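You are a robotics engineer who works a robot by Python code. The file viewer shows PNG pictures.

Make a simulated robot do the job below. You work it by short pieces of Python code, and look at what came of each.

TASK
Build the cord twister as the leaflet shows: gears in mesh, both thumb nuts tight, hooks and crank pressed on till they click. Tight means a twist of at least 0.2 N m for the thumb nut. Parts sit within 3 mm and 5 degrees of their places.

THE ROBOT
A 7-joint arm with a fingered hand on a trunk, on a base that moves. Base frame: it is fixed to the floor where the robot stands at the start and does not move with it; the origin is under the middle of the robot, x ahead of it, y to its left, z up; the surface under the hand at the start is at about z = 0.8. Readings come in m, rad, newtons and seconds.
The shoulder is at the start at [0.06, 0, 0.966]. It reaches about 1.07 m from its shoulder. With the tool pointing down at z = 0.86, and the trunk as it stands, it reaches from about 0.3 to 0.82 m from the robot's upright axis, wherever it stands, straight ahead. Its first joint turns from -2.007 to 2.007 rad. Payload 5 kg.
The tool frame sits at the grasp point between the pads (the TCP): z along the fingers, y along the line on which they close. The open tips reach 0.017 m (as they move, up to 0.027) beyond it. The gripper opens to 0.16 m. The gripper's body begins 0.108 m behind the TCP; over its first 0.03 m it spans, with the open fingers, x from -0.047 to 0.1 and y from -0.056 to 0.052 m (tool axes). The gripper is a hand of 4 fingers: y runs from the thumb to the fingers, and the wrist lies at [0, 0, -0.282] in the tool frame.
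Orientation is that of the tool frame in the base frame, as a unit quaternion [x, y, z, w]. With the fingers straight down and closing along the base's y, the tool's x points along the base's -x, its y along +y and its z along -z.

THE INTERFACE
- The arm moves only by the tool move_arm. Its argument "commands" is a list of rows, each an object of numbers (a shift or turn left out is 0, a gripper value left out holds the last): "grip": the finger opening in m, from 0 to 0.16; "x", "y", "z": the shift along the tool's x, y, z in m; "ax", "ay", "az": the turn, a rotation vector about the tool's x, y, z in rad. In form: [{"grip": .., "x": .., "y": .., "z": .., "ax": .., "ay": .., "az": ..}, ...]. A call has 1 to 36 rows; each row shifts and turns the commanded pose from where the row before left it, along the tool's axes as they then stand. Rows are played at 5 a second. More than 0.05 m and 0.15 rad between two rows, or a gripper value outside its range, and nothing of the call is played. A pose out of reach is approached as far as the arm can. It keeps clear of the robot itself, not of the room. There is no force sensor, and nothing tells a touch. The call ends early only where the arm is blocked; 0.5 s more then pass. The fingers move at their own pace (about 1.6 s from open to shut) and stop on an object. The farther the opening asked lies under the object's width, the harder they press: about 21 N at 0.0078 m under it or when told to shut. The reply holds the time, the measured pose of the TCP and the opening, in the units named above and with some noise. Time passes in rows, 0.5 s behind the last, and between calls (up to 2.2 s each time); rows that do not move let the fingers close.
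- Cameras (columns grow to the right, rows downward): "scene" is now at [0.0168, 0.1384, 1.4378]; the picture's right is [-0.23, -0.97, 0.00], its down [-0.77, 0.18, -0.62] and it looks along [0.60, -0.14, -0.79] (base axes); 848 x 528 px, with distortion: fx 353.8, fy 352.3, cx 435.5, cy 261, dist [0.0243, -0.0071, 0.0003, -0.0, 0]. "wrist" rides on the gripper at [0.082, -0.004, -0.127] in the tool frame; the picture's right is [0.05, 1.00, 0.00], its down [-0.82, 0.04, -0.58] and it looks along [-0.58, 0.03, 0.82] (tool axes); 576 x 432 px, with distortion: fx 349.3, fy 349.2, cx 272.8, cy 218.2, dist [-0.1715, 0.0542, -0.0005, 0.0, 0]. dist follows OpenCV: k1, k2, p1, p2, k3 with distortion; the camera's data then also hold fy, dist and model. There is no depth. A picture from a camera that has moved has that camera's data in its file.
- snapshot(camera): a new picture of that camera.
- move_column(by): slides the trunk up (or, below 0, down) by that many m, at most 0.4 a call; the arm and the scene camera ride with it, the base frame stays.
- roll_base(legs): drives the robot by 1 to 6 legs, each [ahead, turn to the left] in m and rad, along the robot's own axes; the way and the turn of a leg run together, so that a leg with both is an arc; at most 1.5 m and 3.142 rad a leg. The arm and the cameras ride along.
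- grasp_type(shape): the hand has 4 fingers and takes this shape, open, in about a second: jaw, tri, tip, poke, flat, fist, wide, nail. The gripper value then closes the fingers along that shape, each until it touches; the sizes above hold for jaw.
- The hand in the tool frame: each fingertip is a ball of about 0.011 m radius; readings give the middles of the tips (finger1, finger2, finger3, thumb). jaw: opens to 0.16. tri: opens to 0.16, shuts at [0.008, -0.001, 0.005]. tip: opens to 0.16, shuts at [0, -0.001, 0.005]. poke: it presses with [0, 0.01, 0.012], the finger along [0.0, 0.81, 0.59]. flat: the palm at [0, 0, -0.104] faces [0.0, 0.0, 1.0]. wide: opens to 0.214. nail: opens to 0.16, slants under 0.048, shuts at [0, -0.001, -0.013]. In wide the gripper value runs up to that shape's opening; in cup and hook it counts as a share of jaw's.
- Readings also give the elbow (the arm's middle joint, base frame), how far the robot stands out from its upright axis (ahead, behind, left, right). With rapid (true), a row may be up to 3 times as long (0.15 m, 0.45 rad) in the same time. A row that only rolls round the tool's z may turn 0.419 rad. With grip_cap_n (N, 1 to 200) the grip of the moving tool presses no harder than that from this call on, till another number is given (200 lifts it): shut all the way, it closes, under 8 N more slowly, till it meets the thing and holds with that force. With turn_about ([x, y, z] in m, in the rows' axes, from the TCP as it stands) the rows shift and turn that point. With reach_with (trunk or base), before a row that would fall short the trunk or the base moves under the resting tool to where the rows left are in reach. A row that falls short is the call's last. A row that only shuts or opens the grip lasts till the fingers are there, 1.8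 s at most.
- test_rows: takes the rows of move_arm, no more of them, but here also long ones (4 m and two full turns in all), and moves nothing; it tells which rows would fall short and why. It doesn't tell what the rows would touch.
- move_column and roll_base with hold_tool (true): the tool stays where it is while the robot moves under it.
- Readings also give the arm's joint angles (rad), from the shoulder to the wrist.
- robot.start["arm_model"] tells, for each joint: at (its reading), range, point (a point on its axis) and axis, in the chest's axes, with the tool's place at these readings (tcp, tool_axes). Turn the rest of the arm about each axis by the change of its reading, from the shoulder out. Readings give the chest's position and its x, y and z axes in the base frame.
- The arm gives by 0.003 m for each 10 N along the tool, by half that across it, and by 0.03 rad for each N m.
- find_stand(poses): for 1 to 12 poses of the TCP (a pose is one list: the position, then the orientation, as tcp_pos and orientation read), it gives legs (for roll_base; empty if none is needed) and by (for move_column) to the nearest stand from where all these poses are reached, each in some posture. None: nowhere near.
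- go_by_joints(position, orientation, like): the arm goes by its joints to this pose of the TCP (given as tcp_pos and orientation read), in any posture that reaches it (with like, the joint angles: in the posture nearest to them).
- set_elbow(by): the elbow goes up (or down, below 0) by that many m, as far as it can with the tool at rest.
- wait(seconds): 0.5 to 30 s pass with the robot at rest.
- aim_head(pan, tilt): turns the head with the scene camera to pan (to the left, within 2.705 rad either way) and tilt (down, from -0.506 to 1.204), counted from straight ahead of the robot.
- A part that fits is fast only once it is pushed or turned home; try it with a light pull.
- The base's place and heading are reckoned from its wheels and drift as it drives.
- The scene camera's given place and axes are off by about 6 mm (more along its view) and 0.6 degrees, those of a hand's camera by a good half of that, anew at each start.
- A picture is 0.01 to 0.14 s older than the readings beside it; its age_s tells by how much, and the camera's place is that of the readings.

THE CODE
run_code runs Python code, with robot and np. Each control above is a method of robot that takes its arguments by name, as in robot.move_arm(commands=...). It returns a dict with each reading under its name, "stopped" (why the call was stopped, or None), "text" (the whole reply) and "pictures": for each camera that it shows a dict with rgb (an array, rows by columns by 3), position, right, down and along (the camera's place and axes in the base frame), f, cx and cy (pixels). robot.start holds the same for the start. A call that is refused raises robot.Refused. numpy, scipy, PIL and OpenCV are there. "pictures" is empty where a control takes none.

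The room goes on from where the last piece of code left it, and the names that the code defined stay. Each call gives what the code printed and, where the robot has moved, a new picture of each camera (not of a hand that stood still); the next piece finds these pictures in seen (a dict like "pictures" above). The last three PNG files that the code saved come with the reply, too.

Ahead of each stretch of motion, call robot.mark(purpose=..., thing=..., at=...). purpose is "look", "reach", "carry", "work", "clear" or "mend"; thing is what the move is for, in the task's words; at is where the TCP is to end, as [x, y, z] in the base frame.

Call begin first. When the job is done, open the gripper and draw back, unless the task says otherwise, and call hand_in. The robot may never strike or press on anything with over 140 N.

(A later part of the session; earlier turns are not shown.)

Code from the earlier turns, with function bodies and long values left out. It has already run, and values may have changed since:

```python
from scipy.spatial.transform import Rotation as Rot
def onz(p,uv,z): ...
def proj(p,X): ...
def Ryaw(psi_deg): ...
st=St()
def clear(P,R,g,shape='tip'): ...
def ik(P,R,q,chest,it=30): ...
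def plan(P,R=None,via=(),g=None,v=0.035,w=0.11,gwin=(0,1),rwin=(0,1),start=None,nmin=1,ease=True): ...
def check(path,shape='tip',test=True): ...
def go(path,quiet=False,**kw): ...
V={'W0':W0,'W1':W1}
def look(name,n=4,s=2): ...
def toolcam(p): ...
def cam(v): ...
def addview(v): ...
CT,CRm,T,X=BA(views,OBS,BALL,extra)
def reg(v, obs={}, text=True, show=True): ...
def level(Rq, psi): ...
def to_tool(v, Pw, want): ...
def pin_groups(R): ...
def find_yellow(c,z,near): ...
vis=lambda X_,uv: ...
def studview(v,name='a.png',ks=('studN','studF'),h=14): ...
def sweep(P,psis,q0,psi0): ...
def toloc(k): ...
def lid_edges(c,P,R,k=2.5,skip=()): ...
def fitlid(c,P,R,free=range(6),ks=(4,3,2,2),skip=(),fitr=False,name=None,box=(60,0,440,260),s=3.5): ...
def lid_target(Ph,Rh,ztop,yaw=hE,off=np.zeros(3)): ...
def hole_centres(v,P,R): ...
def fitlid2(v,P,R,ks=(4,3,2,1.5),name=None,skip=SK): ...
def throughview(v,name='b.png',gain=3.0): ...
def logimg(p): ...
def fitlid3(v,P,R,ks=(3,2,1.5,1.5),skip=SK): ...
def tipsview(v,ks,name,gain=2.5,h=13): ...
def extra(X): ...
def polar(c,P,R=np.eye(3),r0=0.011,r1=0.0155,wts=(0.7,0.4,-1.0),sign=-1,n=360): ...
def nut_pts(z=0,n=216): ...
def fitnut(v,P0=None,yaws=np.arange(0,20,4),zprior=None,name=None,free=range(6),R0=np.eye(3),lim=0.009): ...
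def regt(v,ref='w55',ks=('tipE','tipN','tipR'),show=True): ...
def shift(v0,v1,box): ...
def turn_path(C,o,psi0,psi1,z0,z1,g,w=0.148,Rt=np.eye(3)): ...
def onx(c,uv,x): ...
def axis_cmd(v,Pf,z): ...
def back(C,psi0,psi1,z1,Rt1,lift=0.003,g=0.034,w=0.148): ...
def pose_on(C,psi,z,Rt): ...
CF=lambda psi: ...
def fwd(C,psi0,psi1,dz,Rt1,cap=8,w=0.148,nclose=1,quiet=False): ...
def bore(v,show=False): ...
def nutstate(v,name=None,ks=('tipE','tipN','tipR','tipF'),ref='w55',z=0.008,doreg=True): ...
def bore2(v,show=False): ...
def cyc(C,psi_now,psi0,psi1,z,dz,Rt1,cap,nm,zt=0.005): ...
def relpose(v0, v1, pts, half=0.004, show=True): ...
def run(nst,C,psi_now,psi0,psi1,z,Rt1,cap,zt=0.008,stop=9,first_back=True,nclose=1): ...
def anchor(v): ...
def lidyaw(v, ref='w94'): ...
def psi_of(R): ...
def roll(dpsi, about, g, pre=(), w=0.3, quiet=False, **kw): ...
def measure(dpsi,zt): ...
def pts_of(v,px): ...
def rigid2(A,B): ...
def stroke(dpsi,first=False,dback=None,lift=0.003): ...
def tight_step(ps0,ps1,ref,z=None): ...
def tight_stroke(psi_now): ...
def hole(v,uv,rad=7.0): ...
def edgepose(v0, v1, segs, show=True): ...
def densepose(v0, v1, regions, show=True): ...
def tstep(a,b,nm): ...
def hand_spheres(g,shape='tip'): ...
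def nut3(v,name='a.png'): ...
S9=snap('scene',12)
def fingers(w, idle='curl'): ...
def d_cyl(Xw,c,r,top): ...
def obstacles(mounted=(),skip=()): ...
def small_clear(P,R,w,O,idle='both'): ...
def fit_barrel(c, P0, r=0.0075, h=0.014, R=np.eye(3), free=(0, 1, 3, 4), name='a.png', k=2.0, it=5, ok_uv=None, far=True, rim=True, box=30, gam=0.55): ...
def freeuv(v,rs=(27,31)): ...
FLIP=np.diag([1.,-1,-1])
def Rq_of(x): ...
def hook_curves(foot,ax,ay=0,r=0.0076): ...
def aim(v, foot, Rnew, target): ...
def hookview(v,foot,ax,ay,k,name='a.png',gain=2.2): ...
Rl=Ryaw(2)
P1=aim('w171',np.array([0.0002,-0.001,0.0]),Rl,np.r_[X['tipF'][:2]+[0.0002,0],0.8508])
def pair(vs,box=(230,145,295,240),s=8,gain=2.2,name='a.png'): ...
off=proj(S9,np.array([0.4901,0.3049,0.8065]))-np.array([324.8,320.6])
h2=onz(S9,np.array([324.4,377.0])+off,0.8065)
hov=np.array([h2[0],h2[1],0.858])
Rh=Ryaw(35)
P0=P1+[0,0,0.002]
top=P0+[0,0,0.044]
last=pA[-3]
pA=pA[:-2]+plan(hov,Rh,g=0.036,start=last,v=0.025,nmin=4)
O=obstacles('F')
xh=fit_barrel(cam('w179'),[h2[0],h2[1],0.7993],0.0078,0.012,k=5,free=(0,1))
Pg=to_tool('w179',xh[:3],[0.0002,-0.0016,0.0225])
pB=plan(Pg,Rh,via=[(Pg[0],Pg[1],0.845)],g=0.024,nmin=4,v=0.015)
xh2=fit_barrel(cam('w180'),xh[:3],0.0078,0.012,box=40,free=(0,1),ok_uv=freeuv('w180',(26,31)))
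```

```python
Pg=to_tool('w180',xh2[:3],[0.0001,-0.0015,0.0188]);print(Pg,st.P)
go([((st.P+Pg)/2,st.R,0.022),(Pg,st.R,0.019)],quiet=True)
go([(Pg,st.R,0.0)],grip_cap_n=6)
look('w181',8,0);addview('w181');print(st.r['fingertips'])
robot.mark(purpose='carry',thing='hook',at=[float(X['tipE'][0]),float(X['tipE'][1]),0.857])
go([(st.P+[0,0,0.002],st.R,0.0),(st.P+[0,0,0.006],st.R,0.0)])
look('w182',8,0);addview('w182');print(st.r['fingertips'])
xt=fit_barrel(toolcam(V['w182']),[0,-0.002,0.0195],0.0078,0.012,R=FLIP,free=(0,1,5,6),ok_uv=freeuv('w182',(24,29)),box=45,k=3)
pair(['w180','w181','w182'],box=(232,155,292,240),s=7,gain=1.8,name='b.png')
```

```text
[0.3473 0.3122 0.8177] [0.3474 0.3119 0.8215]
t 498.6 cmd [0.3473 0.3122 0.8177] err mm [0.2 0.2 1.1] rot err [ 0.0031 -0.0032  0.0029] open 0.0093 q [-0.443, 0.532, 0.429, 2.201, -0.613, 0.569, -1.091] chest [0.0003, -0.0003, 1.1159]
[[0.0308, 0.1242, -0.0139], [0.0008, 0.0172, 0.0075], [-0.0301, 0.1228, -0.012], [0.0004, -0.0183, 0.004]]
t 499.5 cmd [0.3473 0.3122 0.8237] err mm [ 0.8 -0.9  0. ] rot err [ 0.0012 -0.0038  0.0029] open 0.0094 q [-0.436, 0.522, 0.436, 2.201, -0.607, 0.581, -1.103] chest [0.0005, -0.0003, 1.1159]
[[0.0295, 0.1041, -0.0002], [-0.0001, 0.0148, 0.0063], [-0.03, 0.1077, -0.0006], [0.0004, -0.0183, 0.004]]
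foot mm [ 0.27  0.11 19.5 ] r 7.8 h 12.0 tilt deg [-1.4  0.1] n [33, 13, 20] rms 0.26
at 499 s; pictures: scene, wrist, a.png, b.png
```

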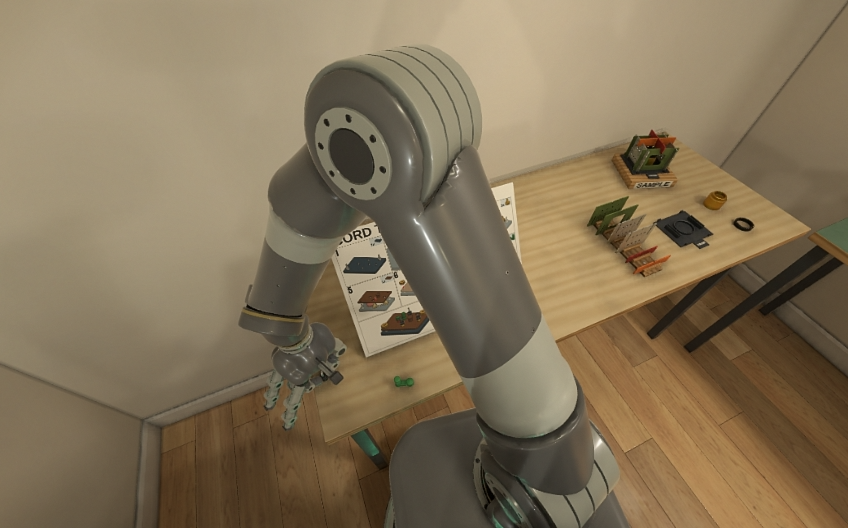

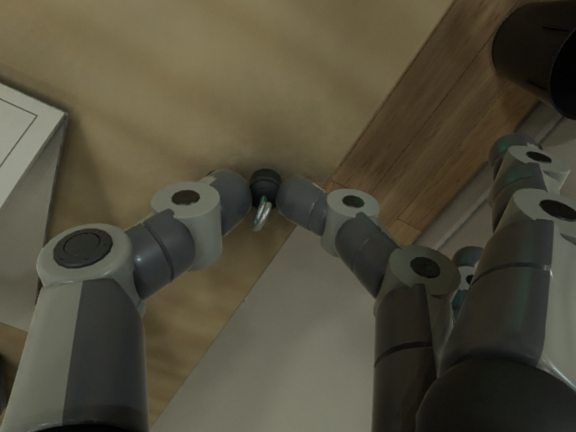

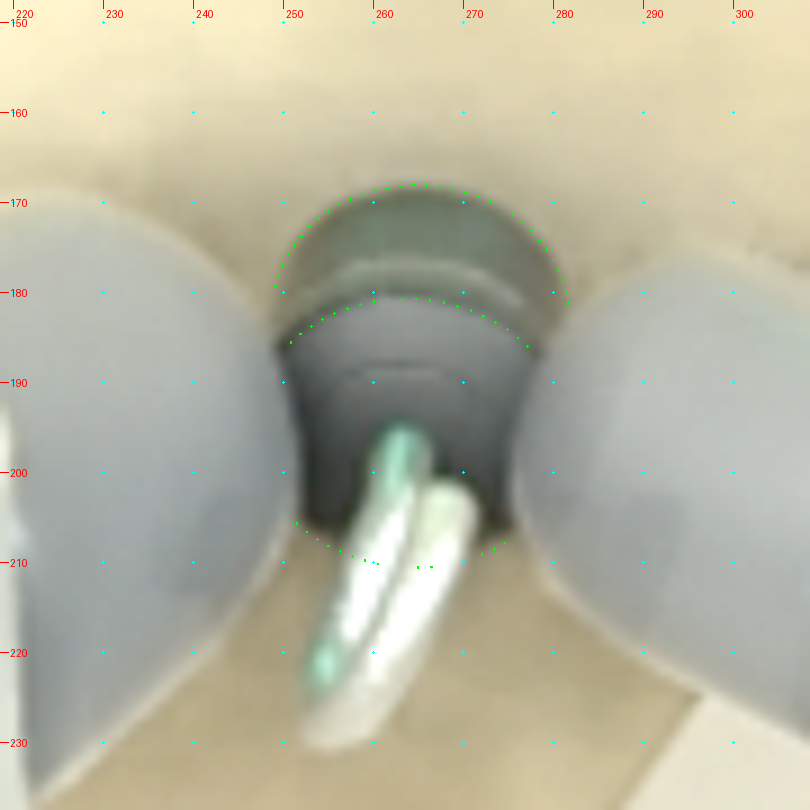

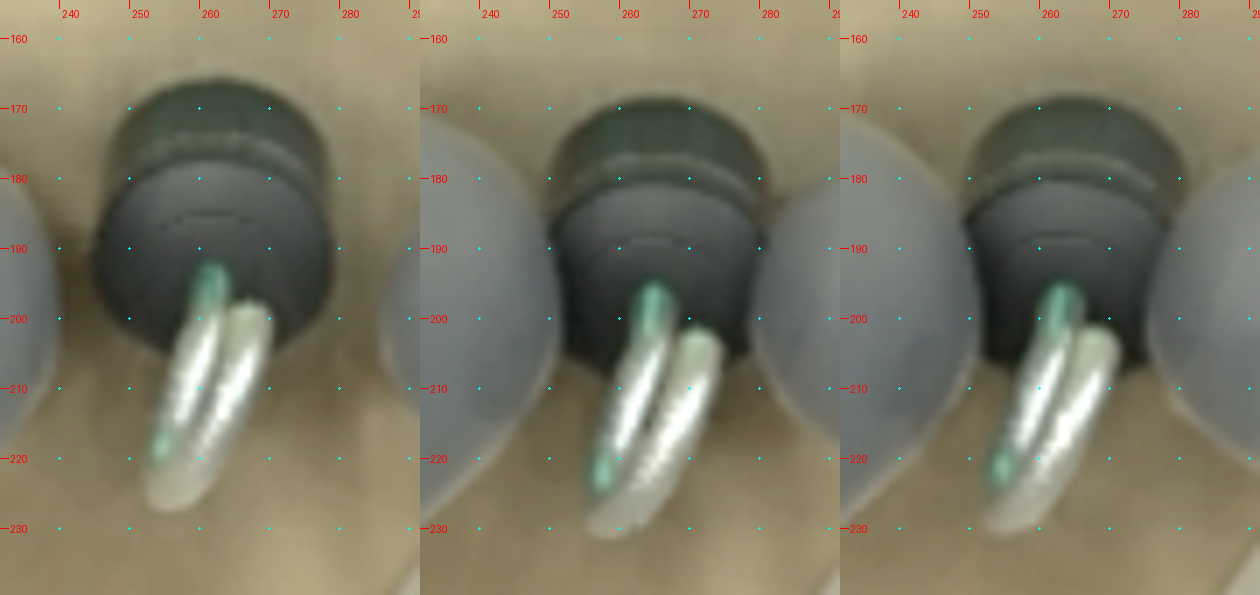

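```python
foot=np.array([0.0002,-0.0003,0.0197]);Rq=Rot.from_rotvec([np.radians(-3.0),0,0]).as_matrix()
Rp=level(Rq,60)
Ph=np.r_[X['tipE'][:2],0.8443+0.019]-Rp@foot;print(Ph)
pC=plan(Ph,Rp,via=[st.P+[0,0.02,0.09],(0.55,0.44,0.93),(0.80,0.40,0.94),(0.705,0.12,0.95),Ph+[0,0,0.035]],v=0.04,rwin=(0.35,0.9))
check(pC,'tip',False);O=obstacles('F')
def foot_clear(P,R,O,foot=foot):
    Xw=(P+R@foot)[None];return min((d_cyl(Xw,c,r+0.008,top))[0] for c,r,top in O.values())
print([int(clear(p,r_,0.017)[0]*1e3) for p,r_,g in pC],[round(small_clear(p,r_,0.016,O,'curl')[0]*1e3) for p,r_,g in pC],[round(foot_clear(p,r_,O)*1e3) for p,r_,g in pC])
for tl in (0,-3,-6):
  for ps in (56,60,64):
    R_=level(Rot.from_rotvec([np.radians(tl),0,0]).as_matrix(),ps);Pf=np.r_[X['tipE'][:2],0.8360]-R_@foot
    print(tl,ps,small_clear(Pf,R_,0.011,obstacles('F','E'),'curl'),small_clear(Pf-[0,0,0.004],R_,0.024,obstacles('F','E'),'both'))
```

```text
[0.7084 0.1066 0.883 ]
rows 20 min clear leaf,wall,arm,-ikerr [ 0.0219  0.0581  0.1067 -0.    ] q end [ 0.11  0.84  0.46  1.4  -0.76  1.13 -2.46] q7 range [-2.48 -1.13]
[64, 70, 74, 77, 76, 72, 66, 61, 38, 21, 30, 56, 75, 86, 92, 93, 91, 89, 90, 95] [37, 42, 46, 49, 54, 62, 70, 76, 88, 102, 93, 83, 66, 52, 34, 31, 34, 39, 27, 16] [288, 283, 272, 257, 238, 217, 195, 172, 149, 128, 108, 93, 84, 65, 39, 28, 26, 36, 31, 19]
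code40:4: RuntimeWarning: invalid value encountered in divide
  a=Rq[:,2];v=np.cross(a,[0,0,1]);return Ryaw(psi)@Rot.from_rotvec(v/np.linalg.norm(v)*np.arcsin(np.linalg.norm(v))).as_matrix()
0 56 (np.float64(nan), 'knob') (np.float64(nan), 'knob')
0 60 (np.float64(nan), 'knob') (np.float64(nan), 'knob')
0 64 (np.float64(nan), 'knob') (np.float64(nan), 'knob')
-3 56 (np.float64(0.004383816946243443), 'knob') (np.float64(0.003719196365451774), 'knob')
-3 60 (np.float64(0.005860122055372926), 'knob') (np.float64(0.005433146403796045), 'nutF')
-3 64 (np.float64(0.006768356277797279), 'nutF') (np.float64(0.003965887904773403), 'nutF')
-6 56 (np.float64(0.004071476014313111), 'knob') (np.float64(0.0030702783542619575), 'nutN')
-6 60 (np.float64(0.005627780808863973), 'knob') (np.float64(0.005799467778697441), 'knob')
-6 64 (np.float64(0.006835130374401103), 'nutF') (np.float64(0.004704549613723352), 'nutF')
at 499 s; pictures: none, as the robot has not moved
```

```python
def level(Rq,psi):
    a=Rq[:,2];v=np.cross(a,[0,0,1]);n=np.linalg.norm(v)
    return Ryaw(psi)@Rot.from_rotvec(v/n*np.arcsin(n)).as_matrix() if n>1e-9 else Ryaw(psi)
go(pC);look('w183',8,2);addview('w183');print(st.r['fingertips']);tipsview('w183',['tipE','tipN','tipR','studF'],'b.png',gain=1.8)
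hookview('w183',foot,-3,0,'E')
```

```text
t 503.9 cmd [0.7084 0.1066 0.883 ] err mm [2.2 0.5 0.4] rot err [0.001  0.0009 0.0028] open 0.0094 q [0.11, 0.841, 0.45, 1.391, -0.754, 1.136, -2.477] chest [0.0006, -0.0005, 1.1159]
[[0.0302, 0.096, 0.0053], [-0.0001, 0.0148, 0.0063], [-0.0305, 0.1058, -0.0002], [0.0004, -0.0183, 0.004]]
tipE [269.1 163.9]
tipN [375.9 202.8]
tipR [359.5 264.7]
studF [216.4 206. ]
foot - tip mm [ 1.27  0.1  18.82] hook axis in world deg [-0.1  0.1]
at 504 s; pictures: scene, wrist, w183.png, b.png, a.png
```

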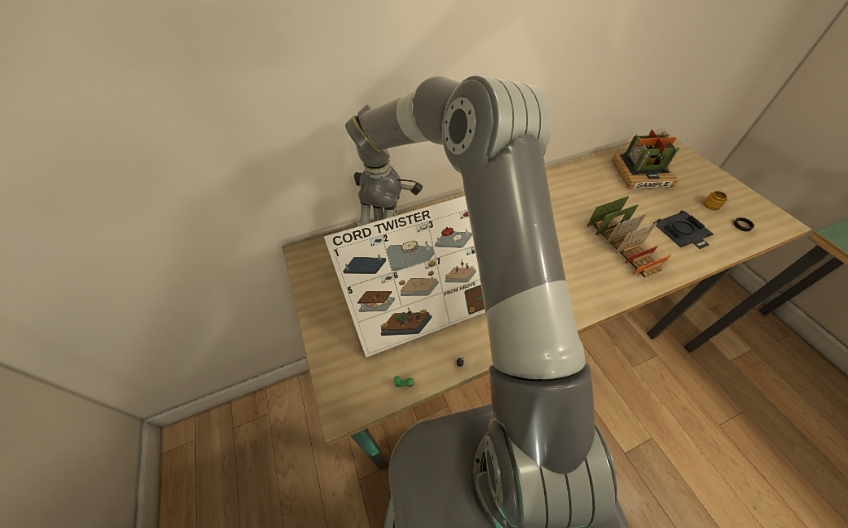

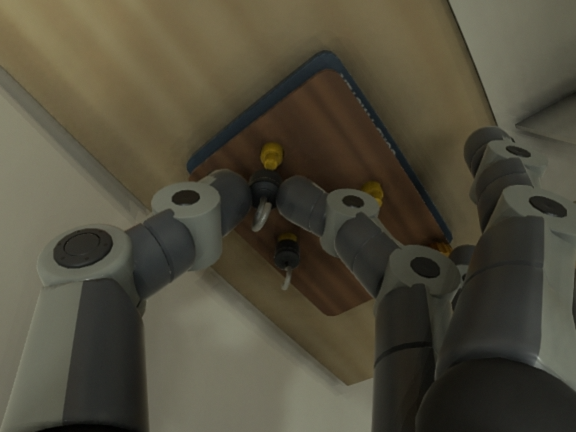

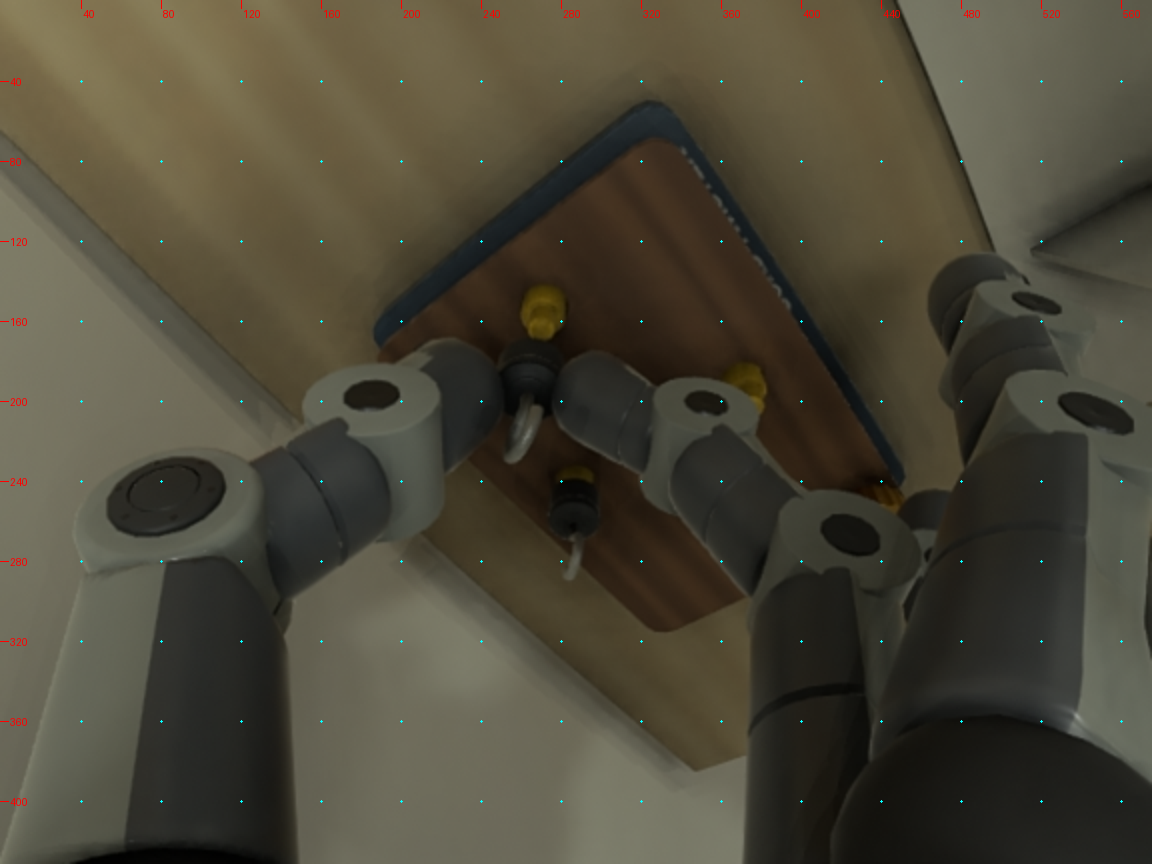

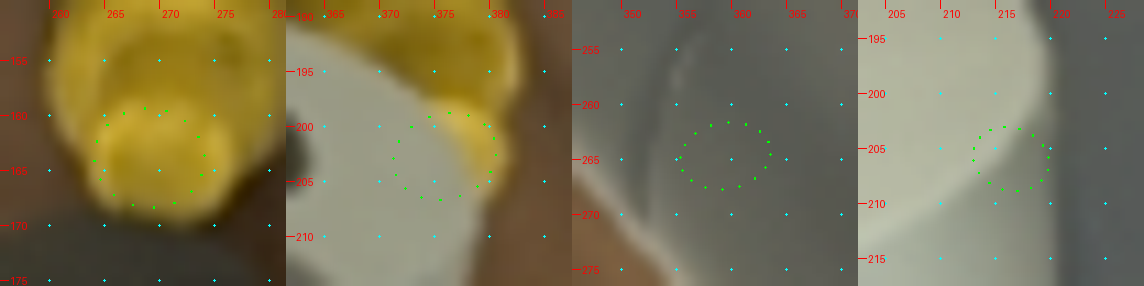

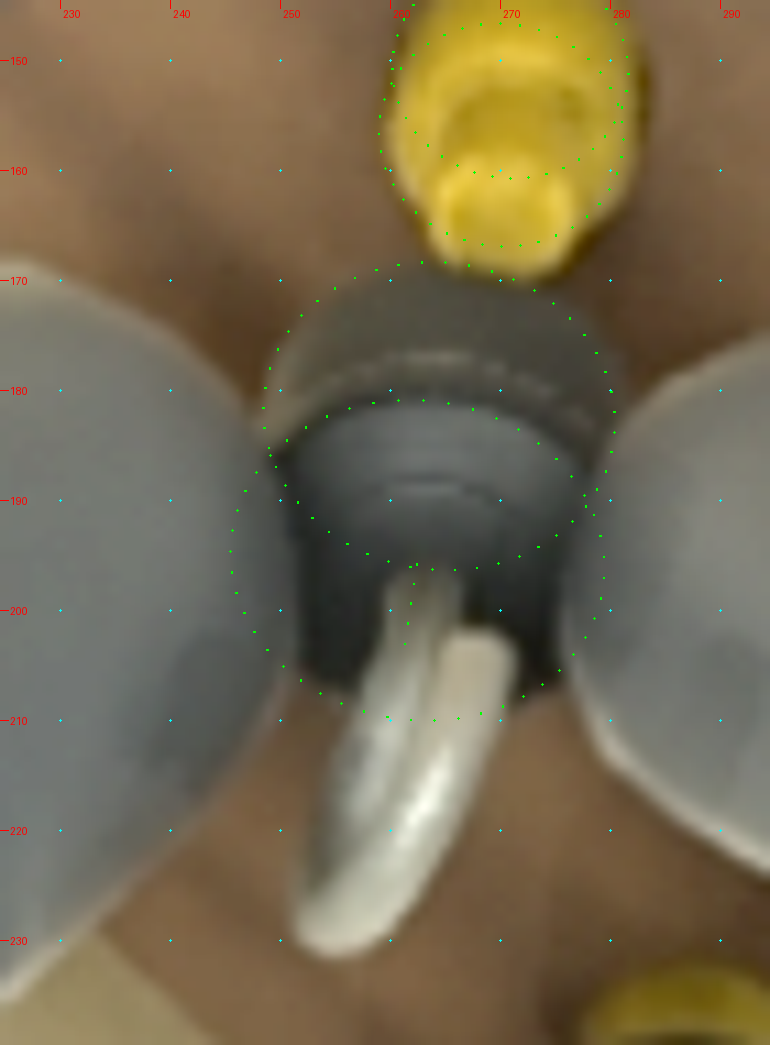

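```python
reg('w183',{'tipE':np.array([270.0,164.1]),'tipN':np.array([375.8,202.6])},text=False)
foot=np.array([0.0002,-0.0001,0.0197]);Rq=Rot.from_rotvec([np.radians(-2.3),0,0]).as_matrix()
Rp=level(Rq,60);Pn=aim('w183',foot,Rp,np.r_[X['tipE'][:2],0.8463]);print(Pn,st.P)
go(plan(Pn,Rp,via=[(Pn[0],Pn[1],st.P[2]-0.006)],nmin=4,v=0.007))
look('w184',8,0);addview('w184');print(st.r['fingertips'])
PE=[(np.array(p),h) for p,h in [(onz(cam('w183'),np.array([326.,70]),0.828),0.008),(onz(cam('w183'),np.array([330.,312]),0.828),0.008),(onz(cam('w183'),np.array([365.,112]),0.828),0.008),(np.r_[X['tipF'][:2],0.845],0.008),(np.r_[X['tipE'][:2],0.829],0.003)]]
relpose('w183','w184',PE[:4]);hookview('w184',foot,-2.3,0,'E')
```

```text
reg ['tipE', 'tipN'] shift mm [ 0.07 -0.53  0.77  0.11  0.17  0.11] res [-0.3 -0.1  0.2  0.1] pose-cmd [ 1.35 -0.45  0.6 ]
[0.7074 0.1068 0.8654] [0.7084 0.1066 0.883 ]
t 505.1 cmd [0.7074 0.1068 0.8654] err mm [ 2.9 -0.   0.1] rot err [-0.0029 -0.0015  0.0027] open 0.0099 q [0.106, 0.871, 0.445, 1.386, -0.756, 1.117, -2.468] chest [0.0007, -0.0003, 1.1159]
[[0.0302, 0.096, 0.0053], [-0.0003, 0.0157, 0.0073], [-0.0305, 0.1058, -0.0002], [0.0004, -0.0183, 0.004]]
w183 w184 4 moved mm [  0.25   0.51 -17.71] cmd [ -0.95   0.21 -17.58] turn [ 0.0039  0.0212 -0.0014] res [-0.1 -0.1  0.1  0.   0.2  0.2 -0.2 -0.2]
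foot - tip mm [0.99 0.25 1.85] hook axis in world deg [-0.7 -0.1]
at 505 s; pictures: scene, wrist, a.png
```

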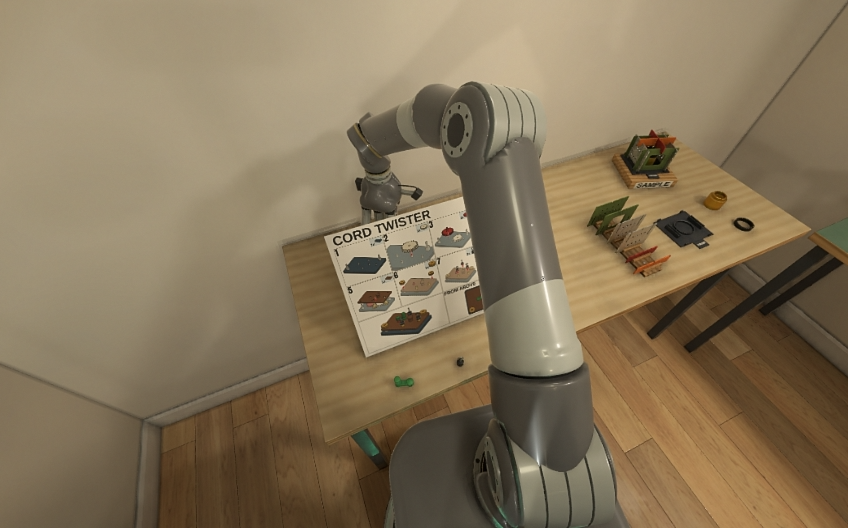

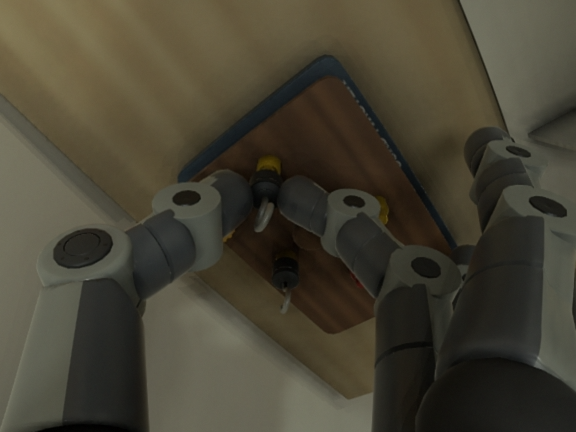

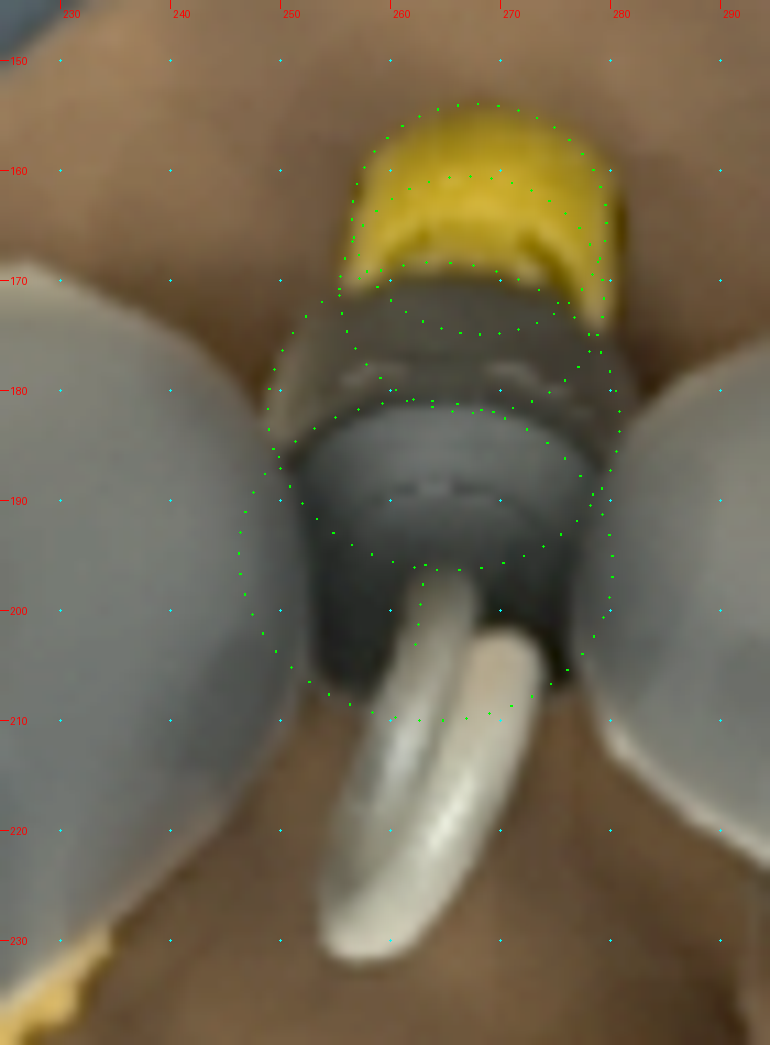

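```python
foot=np.array([0.0,0.0002,0.0196]);Rq=Rot.from_rotvec([np.radians(-1.0),0,0]).as_matrix();Rp=level(Rq,60)
Pn=aim('w184',foot,Rp,np.r_[X['tipE'][:2]+[-0.0002,0],0.8458]);print(Pn-st.P)
go([(Pn,Rp,0.0),(Pn-[0,0,0.0008],Rp,0.0)]+[(Pn-[0,0,z],Rp,0.0) for z in (0.0022,0.0038,0.0055)])
look('w185',8,0);addview('w185');print(st.r['fingertips'])
relpose('w184','w185',PE[:4]);hookview('w185',foot,-0.5,0,'E')
```

```text
[-0.0006 -0.0008 -0.0004]
t 506.5 cmd [0.7068 0.106  0.8594] err mm [ 1.6 -0.   0.2] rot err [-0.0001 -0.0015  0.0018] open 0.01 q [0.115, 0.888, 0.452, 1.372, -0.747, 1.134, -2.492] chest [0.0004, -0.0005, 1.1159]
[[0.0302, 0.096, 0.0053], [-0.0003, 0.0157, 0.0073], [-0.0305, 0.1058, -0.0002], [0.0002, -0.0166, 0.0036]]
w184 w185 4 moved mm [-1.68 -0.41 -5.75] cmd [-0.64 -0.8  -5.95] turn [ 0.0144  0.0211 -0.001 ] res [-0.  -0.   0.2  0.1  0.1  0.2 -0.3 -0.2]
foot - tip mm [-1.27  0.45 -3.82] hook axis in world deg [-0.3 -0.1]
at 507 s; pictures: scene, wrist, a.png
```

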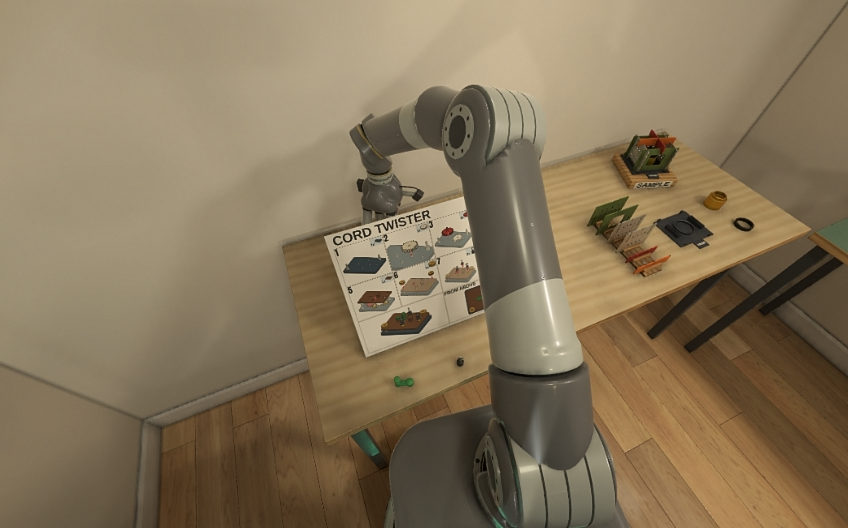

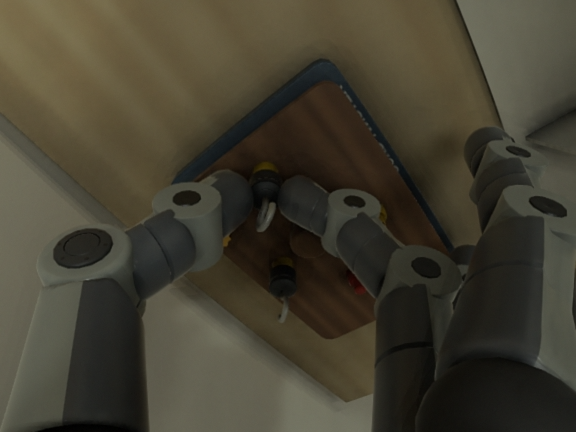

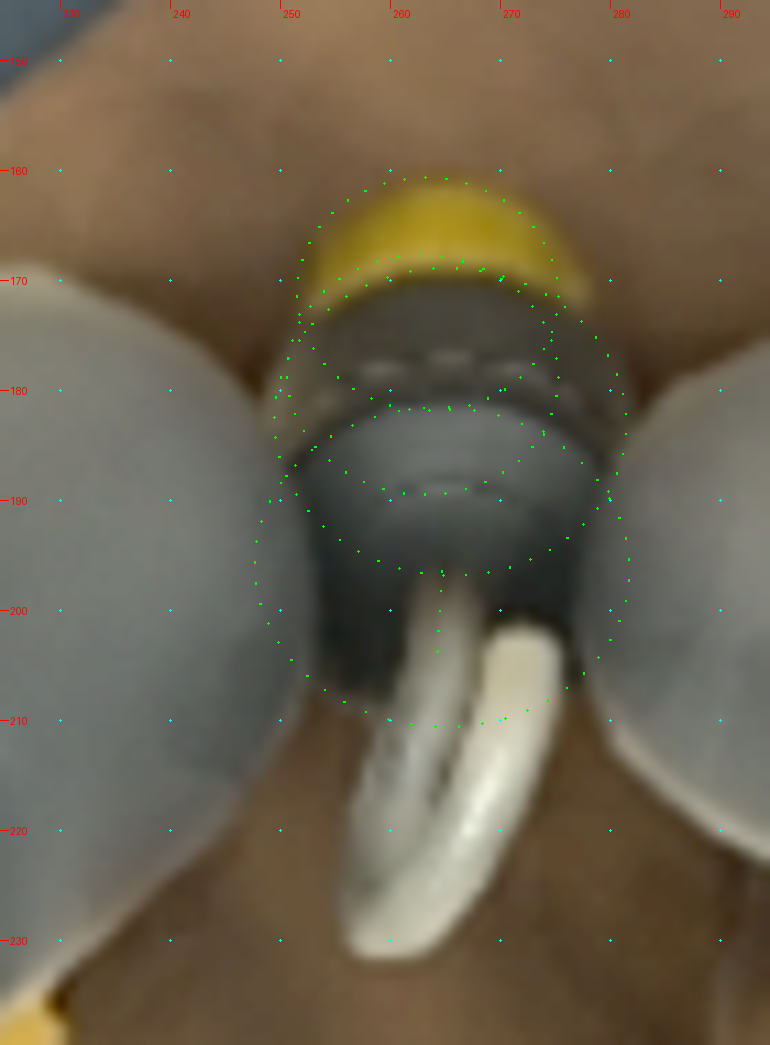

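```python
P0=st.P+[0.0008,-0.0003,0]
robot.mark(purpose='work',thing='hook',at=[float(x) for x in P0-[0,0,0.0105]])
go([(P0-[0,0,z],st.R,0.0) for z in (0.0015,0.003,0.005,0.007,0.009,0.0105)],grip_cap_n=15)
look('w186',8,0);addview('w186');print(st.r['fingertips'])
relpose('w185','w186',PE[:4]);hookview('w186',foot,-0.5,0,'E')
Rl=Ryaw(60);P1=aim('w185',np.array([0.0002,-0.001,0.0]),Rl,np.r_[X['tipE'][:2],0.8505]);print(P1,st.P)
print(small_clear(P1,Rl,0.022,obstacles('F','E'),'both'),small_clear(P1,Rl,0.014,obstacles('F','E'),'curl'),small_clear(P1+[0,0,0.002],Rl,0.028,obstacles('F','E'),'both'))
```

```text
t 508.1 cmd [0.7076 0.1057 0.8489] err mm [1.7 0.8 5.9] rot err [ 0.0001 -0.006   0.0045] open 0.0099 q [0.113, 0.899, 0.45, 1.368, -0.747, 1.121, -2.485] chest [-0.0011, 0.001, 1.115]
[[0.0297, 0.0935, 0.0049], [0.0002, 0.0153, 0.0061], [-0.0302, 0.0958, 0.0057], [0.0001, -0.0168, 0.0036]]
w185 w186 4 moved mm [ 0.91 -0.11 -4.84] cmd [  0.8  -0.3 -10.5] turn [-0.0022 -0.006  -0.0006] res [-0.  -0.1  0.1 -0.   0.1  0.2 -0.2 -0.1]
foot - tip mm [-0.24  0.3  -8.66] hook axis in world deg [ 0.  -0.3]
[0.7071 0.1062 0.8498] [0.7076 0.1057 0.8489]
(np.float64(0.00592352932437494), 'nutF') (np.float64(0.0064308364309863305), 'knob') (np.float64(0.005816755468853175), 'nutF')
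at 508 s; pictures: scene, wrist, a.png
```

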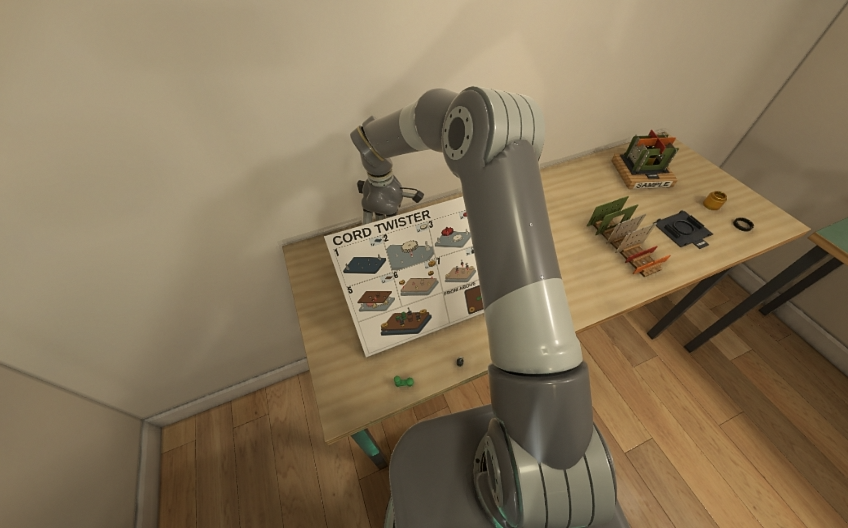

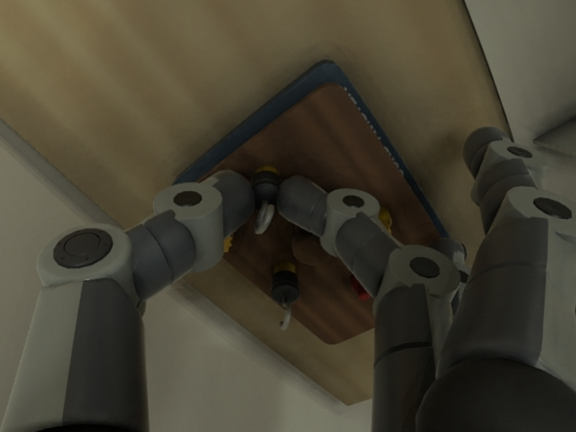

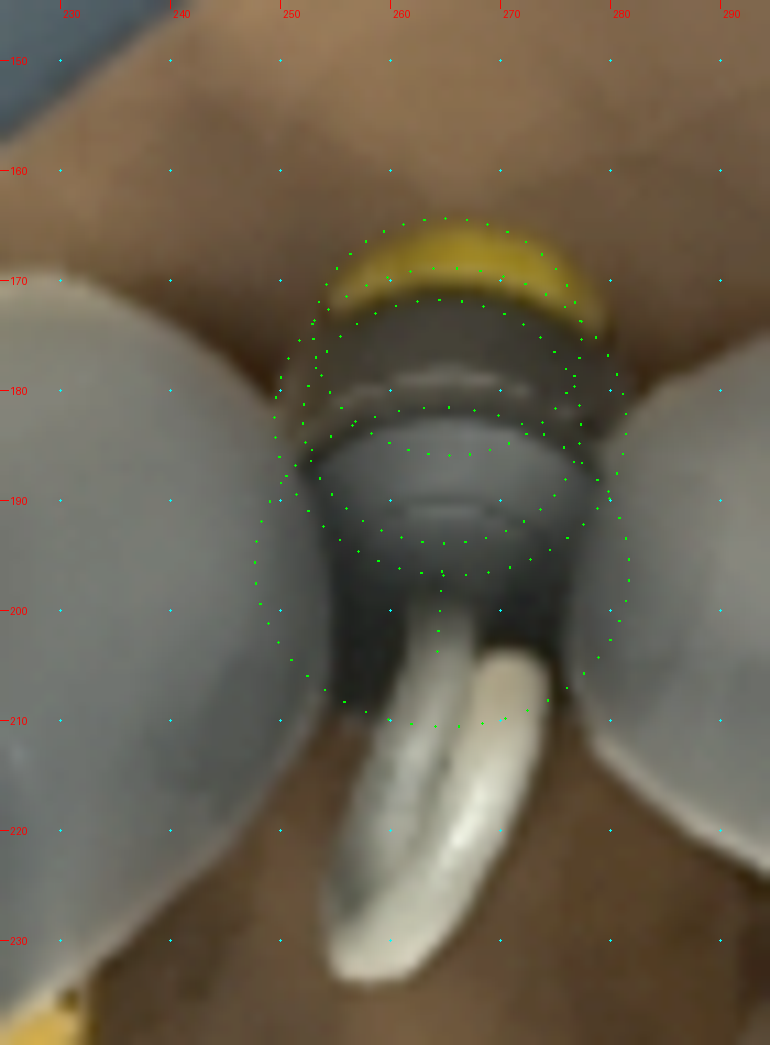

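```python
P1=P1+[0.0004,0,0]
go([(st.P+[0,0,0.004],st.R,0.021),(st.P+[0,0,0.004],st.R,0.021),((st.P+[0,0,0.004]+P1)/2,Rl,0.021),(P1,Rl,0.021)],grip_cap_n=200,quiet=True)
go([(P1,Rl,0.0)],grip_cap_n=6)
look('w187',8,0);addview('w187');print(st.r['fingertips'])
go([(P1+[0,0,z],Rl,0.0) for z in (0.0012,0.0025,0.0037,0.0047)])
look('w188',8,0);addview('w188');print(st.r['fingertips']);relpose('w187','w188',PE[:4])
pair(['w187','w188'])
```

```text
t 510.3 cmd [0.7075 0.1062 0.8498] err mm [ 2.1 -0.1  1.5] rot err [ 0.0003 -0.0045  0.0028] open 0.0117 q [0.119, 0.913, 0.454, 1.353, -0.742, 1.14, -2.505] chest [-0.0, -0.0013, 1.1156]
[[0.03, 0.1202, -0.0099], [-0.0002, 0.0141, 0.0062], [-0.0304, 0.1197, -0.0113], [-0.0007, -0.0196, 0.0036]]
t 511.5 cmd [0.7075 0.1062 0.8545] err mm [ 2.6 -1.1 -0.9] rot err [ 0.001  -0.0017  0.0028] open 0.0116 q [0.119, 0.909, 0.454, 1.353, -0.742, 1.145, -2.508] chest [0.0003, -0.0013, 1.1155]
[[0.0302, 0.0952, 0.0039], [0.0006, 0.0166, 0.0066], [-0.0299, 0.096, 0.0034], [-0.0007, -0.0196, 0.0036]]
w187 w188 3 moved mm [0.16 0.05 2.12] cmd [0.  0.  4.7] turn [ 0.0002  0.0013 -0.0004] res [-0.   0.1 -0.   0.   0.1 -0.1]
at 512 s; pictures: scene, wrist, a.png
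```

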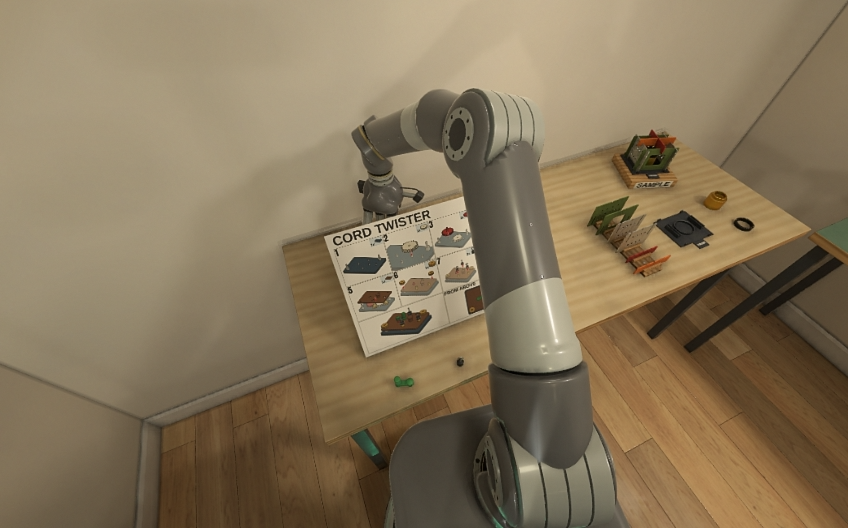

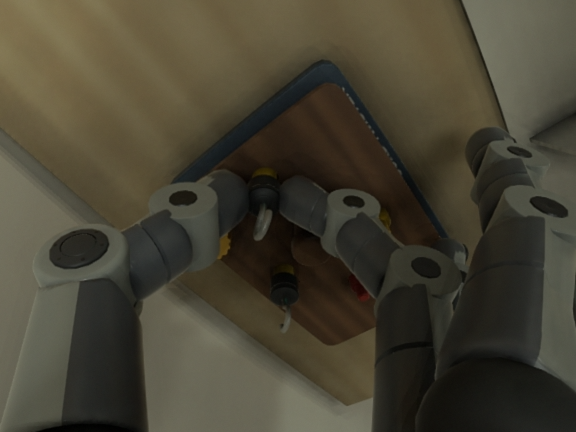

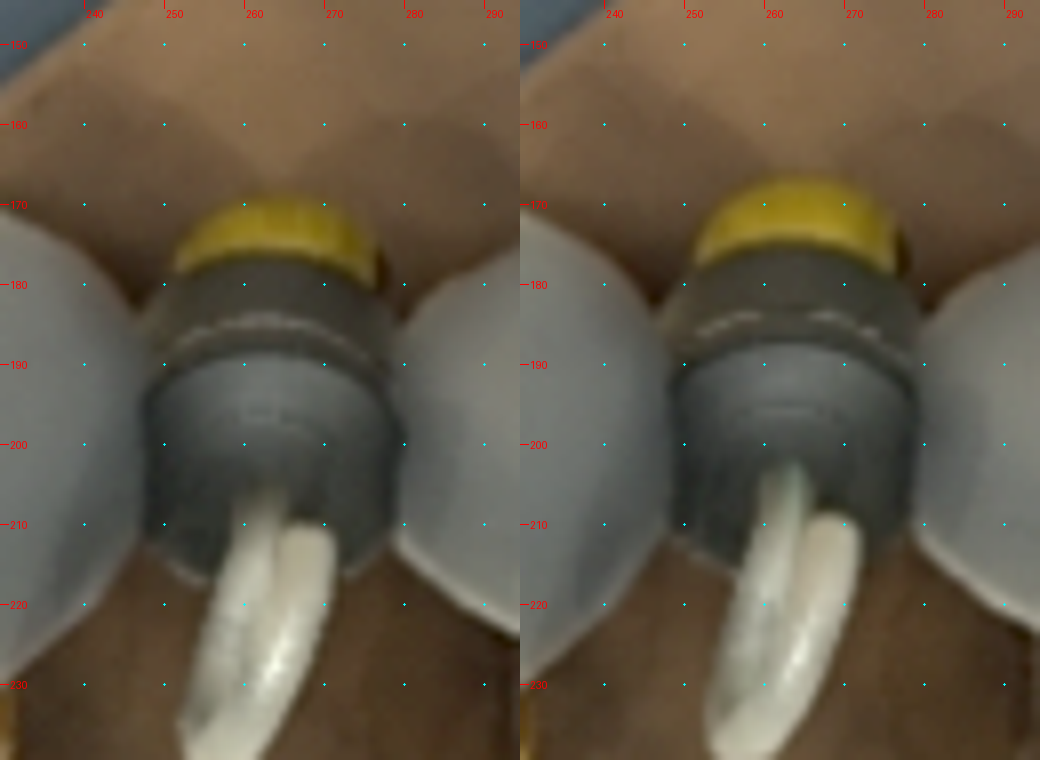

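```python
h3=np.array([0.3108,0.0112,0.8065])
crH=onz(S9,np.array([409.3,381.6])+off,0.811);crK=onz(S9,np.array([397.5,383.0])+off,0.808);print(crH,crK,np.degrees(np.arctan2(*(crK-crH)[[1,0]])),np.linalg.norm((crK-crH)[:2]))
def table_obs(): return {'crH':(crH,0.011,0.815),'crK':(crK,0.010,0.842),'crM':((crH+crK)/2,0.009,0.815)}
for ps in (30,40,45,50,60): print(ps,small_clear(np.r_[h3[:2],0.818],Ryaw(ps),0.028,table_obs(),'both'),np.round(clear(np.r_[h3[:2],0.818],Ryaw(ps),0.03),3))
def smooth(pts,R1,g1,v=0.04,rwin=(0.2,0.9),gwin=(0,1),start=None,acc=0.012,v0=0.012,w=0.11):
    # a flowing path through the given points, with eased ends
    from scipy.interpolate import CubicSpline
    P0,R0,g0=start if start else (st.P,st.R,st.g)
    Q=np.array([P0,*pts],float);d=np.r_[0,np.cumsum(np.linalg.norm(np.diff(Q,axis=0),axis=1)**0.5)]
    C=CubicSpline(d,Q,bc_type='natural')(np.linspace(0,d[-1],600));L=np.r_[0,np.cumsum(np.linalg.norm(np.diff(C,axis=0),axis=1))]
    rv=Rot.from_matrix(R0.T@R1).as_rotvec();n=2
    while True:
        i=np.arange(n);stp=np.minimum(np.minimum(v0+acc*i,v0+acc*i[::-1]),v)
        if stp.sum()>=L[-1]:
            s=np.cumsum(stp)/stp.sum();u=np.clip((s-rwin[0])/(rwin[1]-rwin[0]),0,1);fr=0.5*u+0.5*(3*u*u-2*u**3)
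            if np.diff(np.r_[0,fr]).max()*np.linalg.norm(rv)<=w: break
        n+=1
    return [(np.array([np.interp(a*L[-1],L,C[:,k]) for k in range(3)]),R0@Rot.from_rotvec(rv*f).as_matrix(),g0+(g1-g0)*np.clip((a-gwin[0])/(gwin[1]-gwin[0]),0,1)) for a,f in zip(s,fr)]
hov=np.r_[h3[:2],0.858];Rh=Ryaw(48)
P0=P1+[0,0,0.002];top=P0+[0,0,0.044]
pUp=plan(top,Rl,g=0.028,start=(P0,Rl,0.028),v=0.02,ease=False)
pA=smooth([(0.70,0.15,0.925),(0.67,0.30,0.925),(0.56,0.37,0.915),(0.40,0.34,0.91),(0.315,0.20,0.905),(0.308,0.05,0.885),hov],Rh,0.034,start=(top,Rl,0.028),v=0.045,rwin=(0.1,0.9),v0=0.015)
O={**obstacles('FE'),**table_obs()}
print([int(clear(p,r_,g)[0]*1e3) for p,r_,g in pA],[round(small_clear(p,r_,0.028,O,'both')[0]*1e3) for p,r_,g in pUp+pA])
check([(P0,Rl,0.028)]+pUp+pA,'tip',True)
```

```text
[0.2918 0.1305 0.811 ] [0.2958 0.1562 0.808 ] 81.06959761986623 0.026026498739046697
30 (np.float64(-0.002871271814776072), 'crH') [0.067 0.468]
40 (np.float64(0.011751844438344582), 'crH') [0.062 0.472]
45 (np.float64(0.019543820118936142), 'crH') [0.06  0.474]
50 (np.float64(0.02788691438400326), 'crH') [0.059 0.475]
60 (np.float64(0.04520343364170909), 'crH') [0.055 0.475]
[89, 85, 85, 86, 84, 73, 49, 32, 33, 51, 77, 83, 70, 53, 51, 64, 76, 82, 85, 82, 76, 71] [5, 5, 10, 14, 27, 32, 42, 59, 69, 93, 105, 108, 94, 82, 63, 46, 41, 50, 63, 49, 38, 46, 40, 44, 41]
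rows 26 min clear leaf,wall,arm,-ikerr [ 0.0322  0.0618  0.0889 -0.    ] q end [ 0.35  0.12  0.41  2.69 -0.24  0.4  -2.33] q7 range [-2.55 -1.61]
would fall short: row 22, 23, 24, 25, 26 (row 22: joint 4 at its end (1 is at the shoulder); short by 0.022 m and 0.0 rad; the last pose is in reach with the trunk moved by -0.15 m; with reach_with the robot looks for a place from which the rows are in reach)
fingertips at the last pose, as now bent (base frame): [[0.222, 0.052, 0.855], [0.301, 0.021, 0.853], [0.261, 0.097, 0.855], [0.327, -0.002,
at 512 s; pictures: scene, wrist
```

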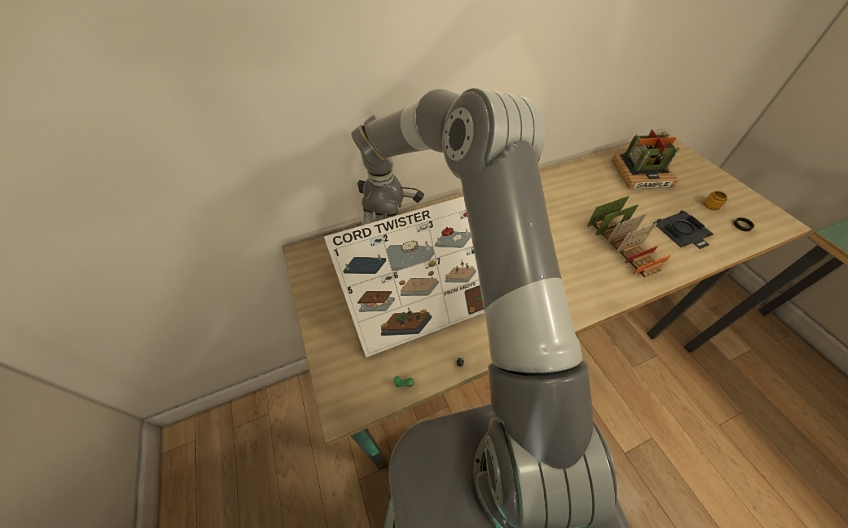

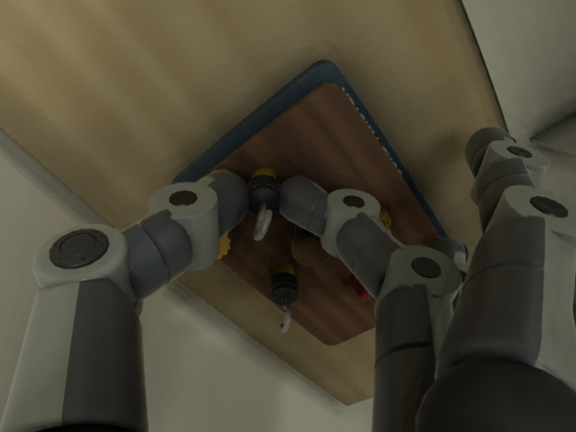

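```python
print(st.r['trunk travel left (down, up)'],st.r['stands out'],[ (j['range']) for j in robot.start['arm_model']['joints']] if 'joints' in robot.start['arm_model'] else robot.start['arm_model'].keys())
ch=np.array(st.r['chest position']);q0=np.array([0.35,0.12,0.41,2.5,-0.24,0.4,-2.33])
for dz in (0,0.1,0.15,0.2,0.25,0.3):
    o=[]
    for P,ps in [((0.311,0.011,0.818),48),((0.311,0.011,0.86),48),((0.311,0.011,0.92),48),((0.33,0.02,1.0),48),((0.37,0.03,1.1),48),((0.292,0.13,0.818),81),((0.292,0.13,0.88),81),((0.667,0.152,0.85),10)]:
        q,e=ik(np.array(P),Ryaw(ps),q0,ch+[0,0,dz],it=100);o.append((round(q[3],2),round(q[5],2),round(q[6],2)))
    print(dz,[tuple(float(a) for a in b) for b in o])
print(robot.find_stand(poses=[[0.311,0.011,0.818,*Rot.from_matrix(Ryaw(48)).as_quat()],[0.311,0.011,0.87,*Rot.from_matrix(Ryaw(48)).as_quat()],[0.667,0.152,0.85,*Rot.from_matrix(Ryaw(10)).as_quat()],[0.292,0.13,0.818,*Rot.from_matrix(Ryaw(81)).as_quat()],[0.69,0.193,0.85,*Rot.from_matrix(Ryaw(13)).as_quat()]])['text'][:400])
```

```text
[-0.725, 0.265] [0.782, 0.302, 0.345, 0.345] dict_keys(['at', 'range', 'point', 'axis', 'slides', 'tcp', 'tool_axes'])
0 [(2.69, 0.23, -2.06), (2.69, 0.41, -2.34), (2.65, 0.7, -2.65), (2.51, 1.07, -2.89), (2.24, 1.46, -3.11), (2.65, 0.28, -2.02), (2.64, 0.52, -2.49), (1.49, 1.06, -1.49)]
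0.1 [(2.62, -0.21, -1.67), (2.66, -0.03, -1.78), (2.69, 0.24, -2.07), (2.62, 0.61, -2.48), (2.41, 1.03, -2.73), (2.58, -0.15, -1.85), (2.64, 0.11, -1.88), (1.47, 0.86, -1.49)]
0.15 [(2.56, -0.38, -1.62), (2.61, -0.24, -1.66), (2.67, 0.01, -1.81), (2.64, 0.39, -2.23), (2.47, 0.83, -2.56), (2.52, -0.29, -1.92), (2.6, -0.11, -1.83), (-19.88, 10.27, 15.27)]
0.2 [(2.47, -0.5, -1.53), (2.54, -0.4, -1.62), (2.63, -0.21, -1.68), (2.63, 0.2, -1.93), (2.51, 0.63, -2.39), (2.44, -0.44, -1.68), (2.54, -0.26, -1.91), (1.38, -0.99, 1.3)]
0.25 [(2.37, -0.64, -1.31), (2.46, -0.53, -1.5), (2.56, -0.37, -1.62), (2.6, -0.01, -1.71), (2.53, 0.45, -2.18), (4.34, -2.14, 1.6), (2.46, -0.39, -1.79), (1.3, -0.8, 1.37)]
0.3 [(2.26, -0.52, -2.22), (2.36, -0.64, -1.33), (2.48, -0.5, -1.54), (2.55, -0.22, -1.57), (2.52, 0.29, -1.93), (2.23, -0.47, -2.12), (2.37, -0.8, -1.01), (1.21, -0.76, 1.39)]
legs: []
by: 0.2
at 512 s; pictures: scene, wrist
```

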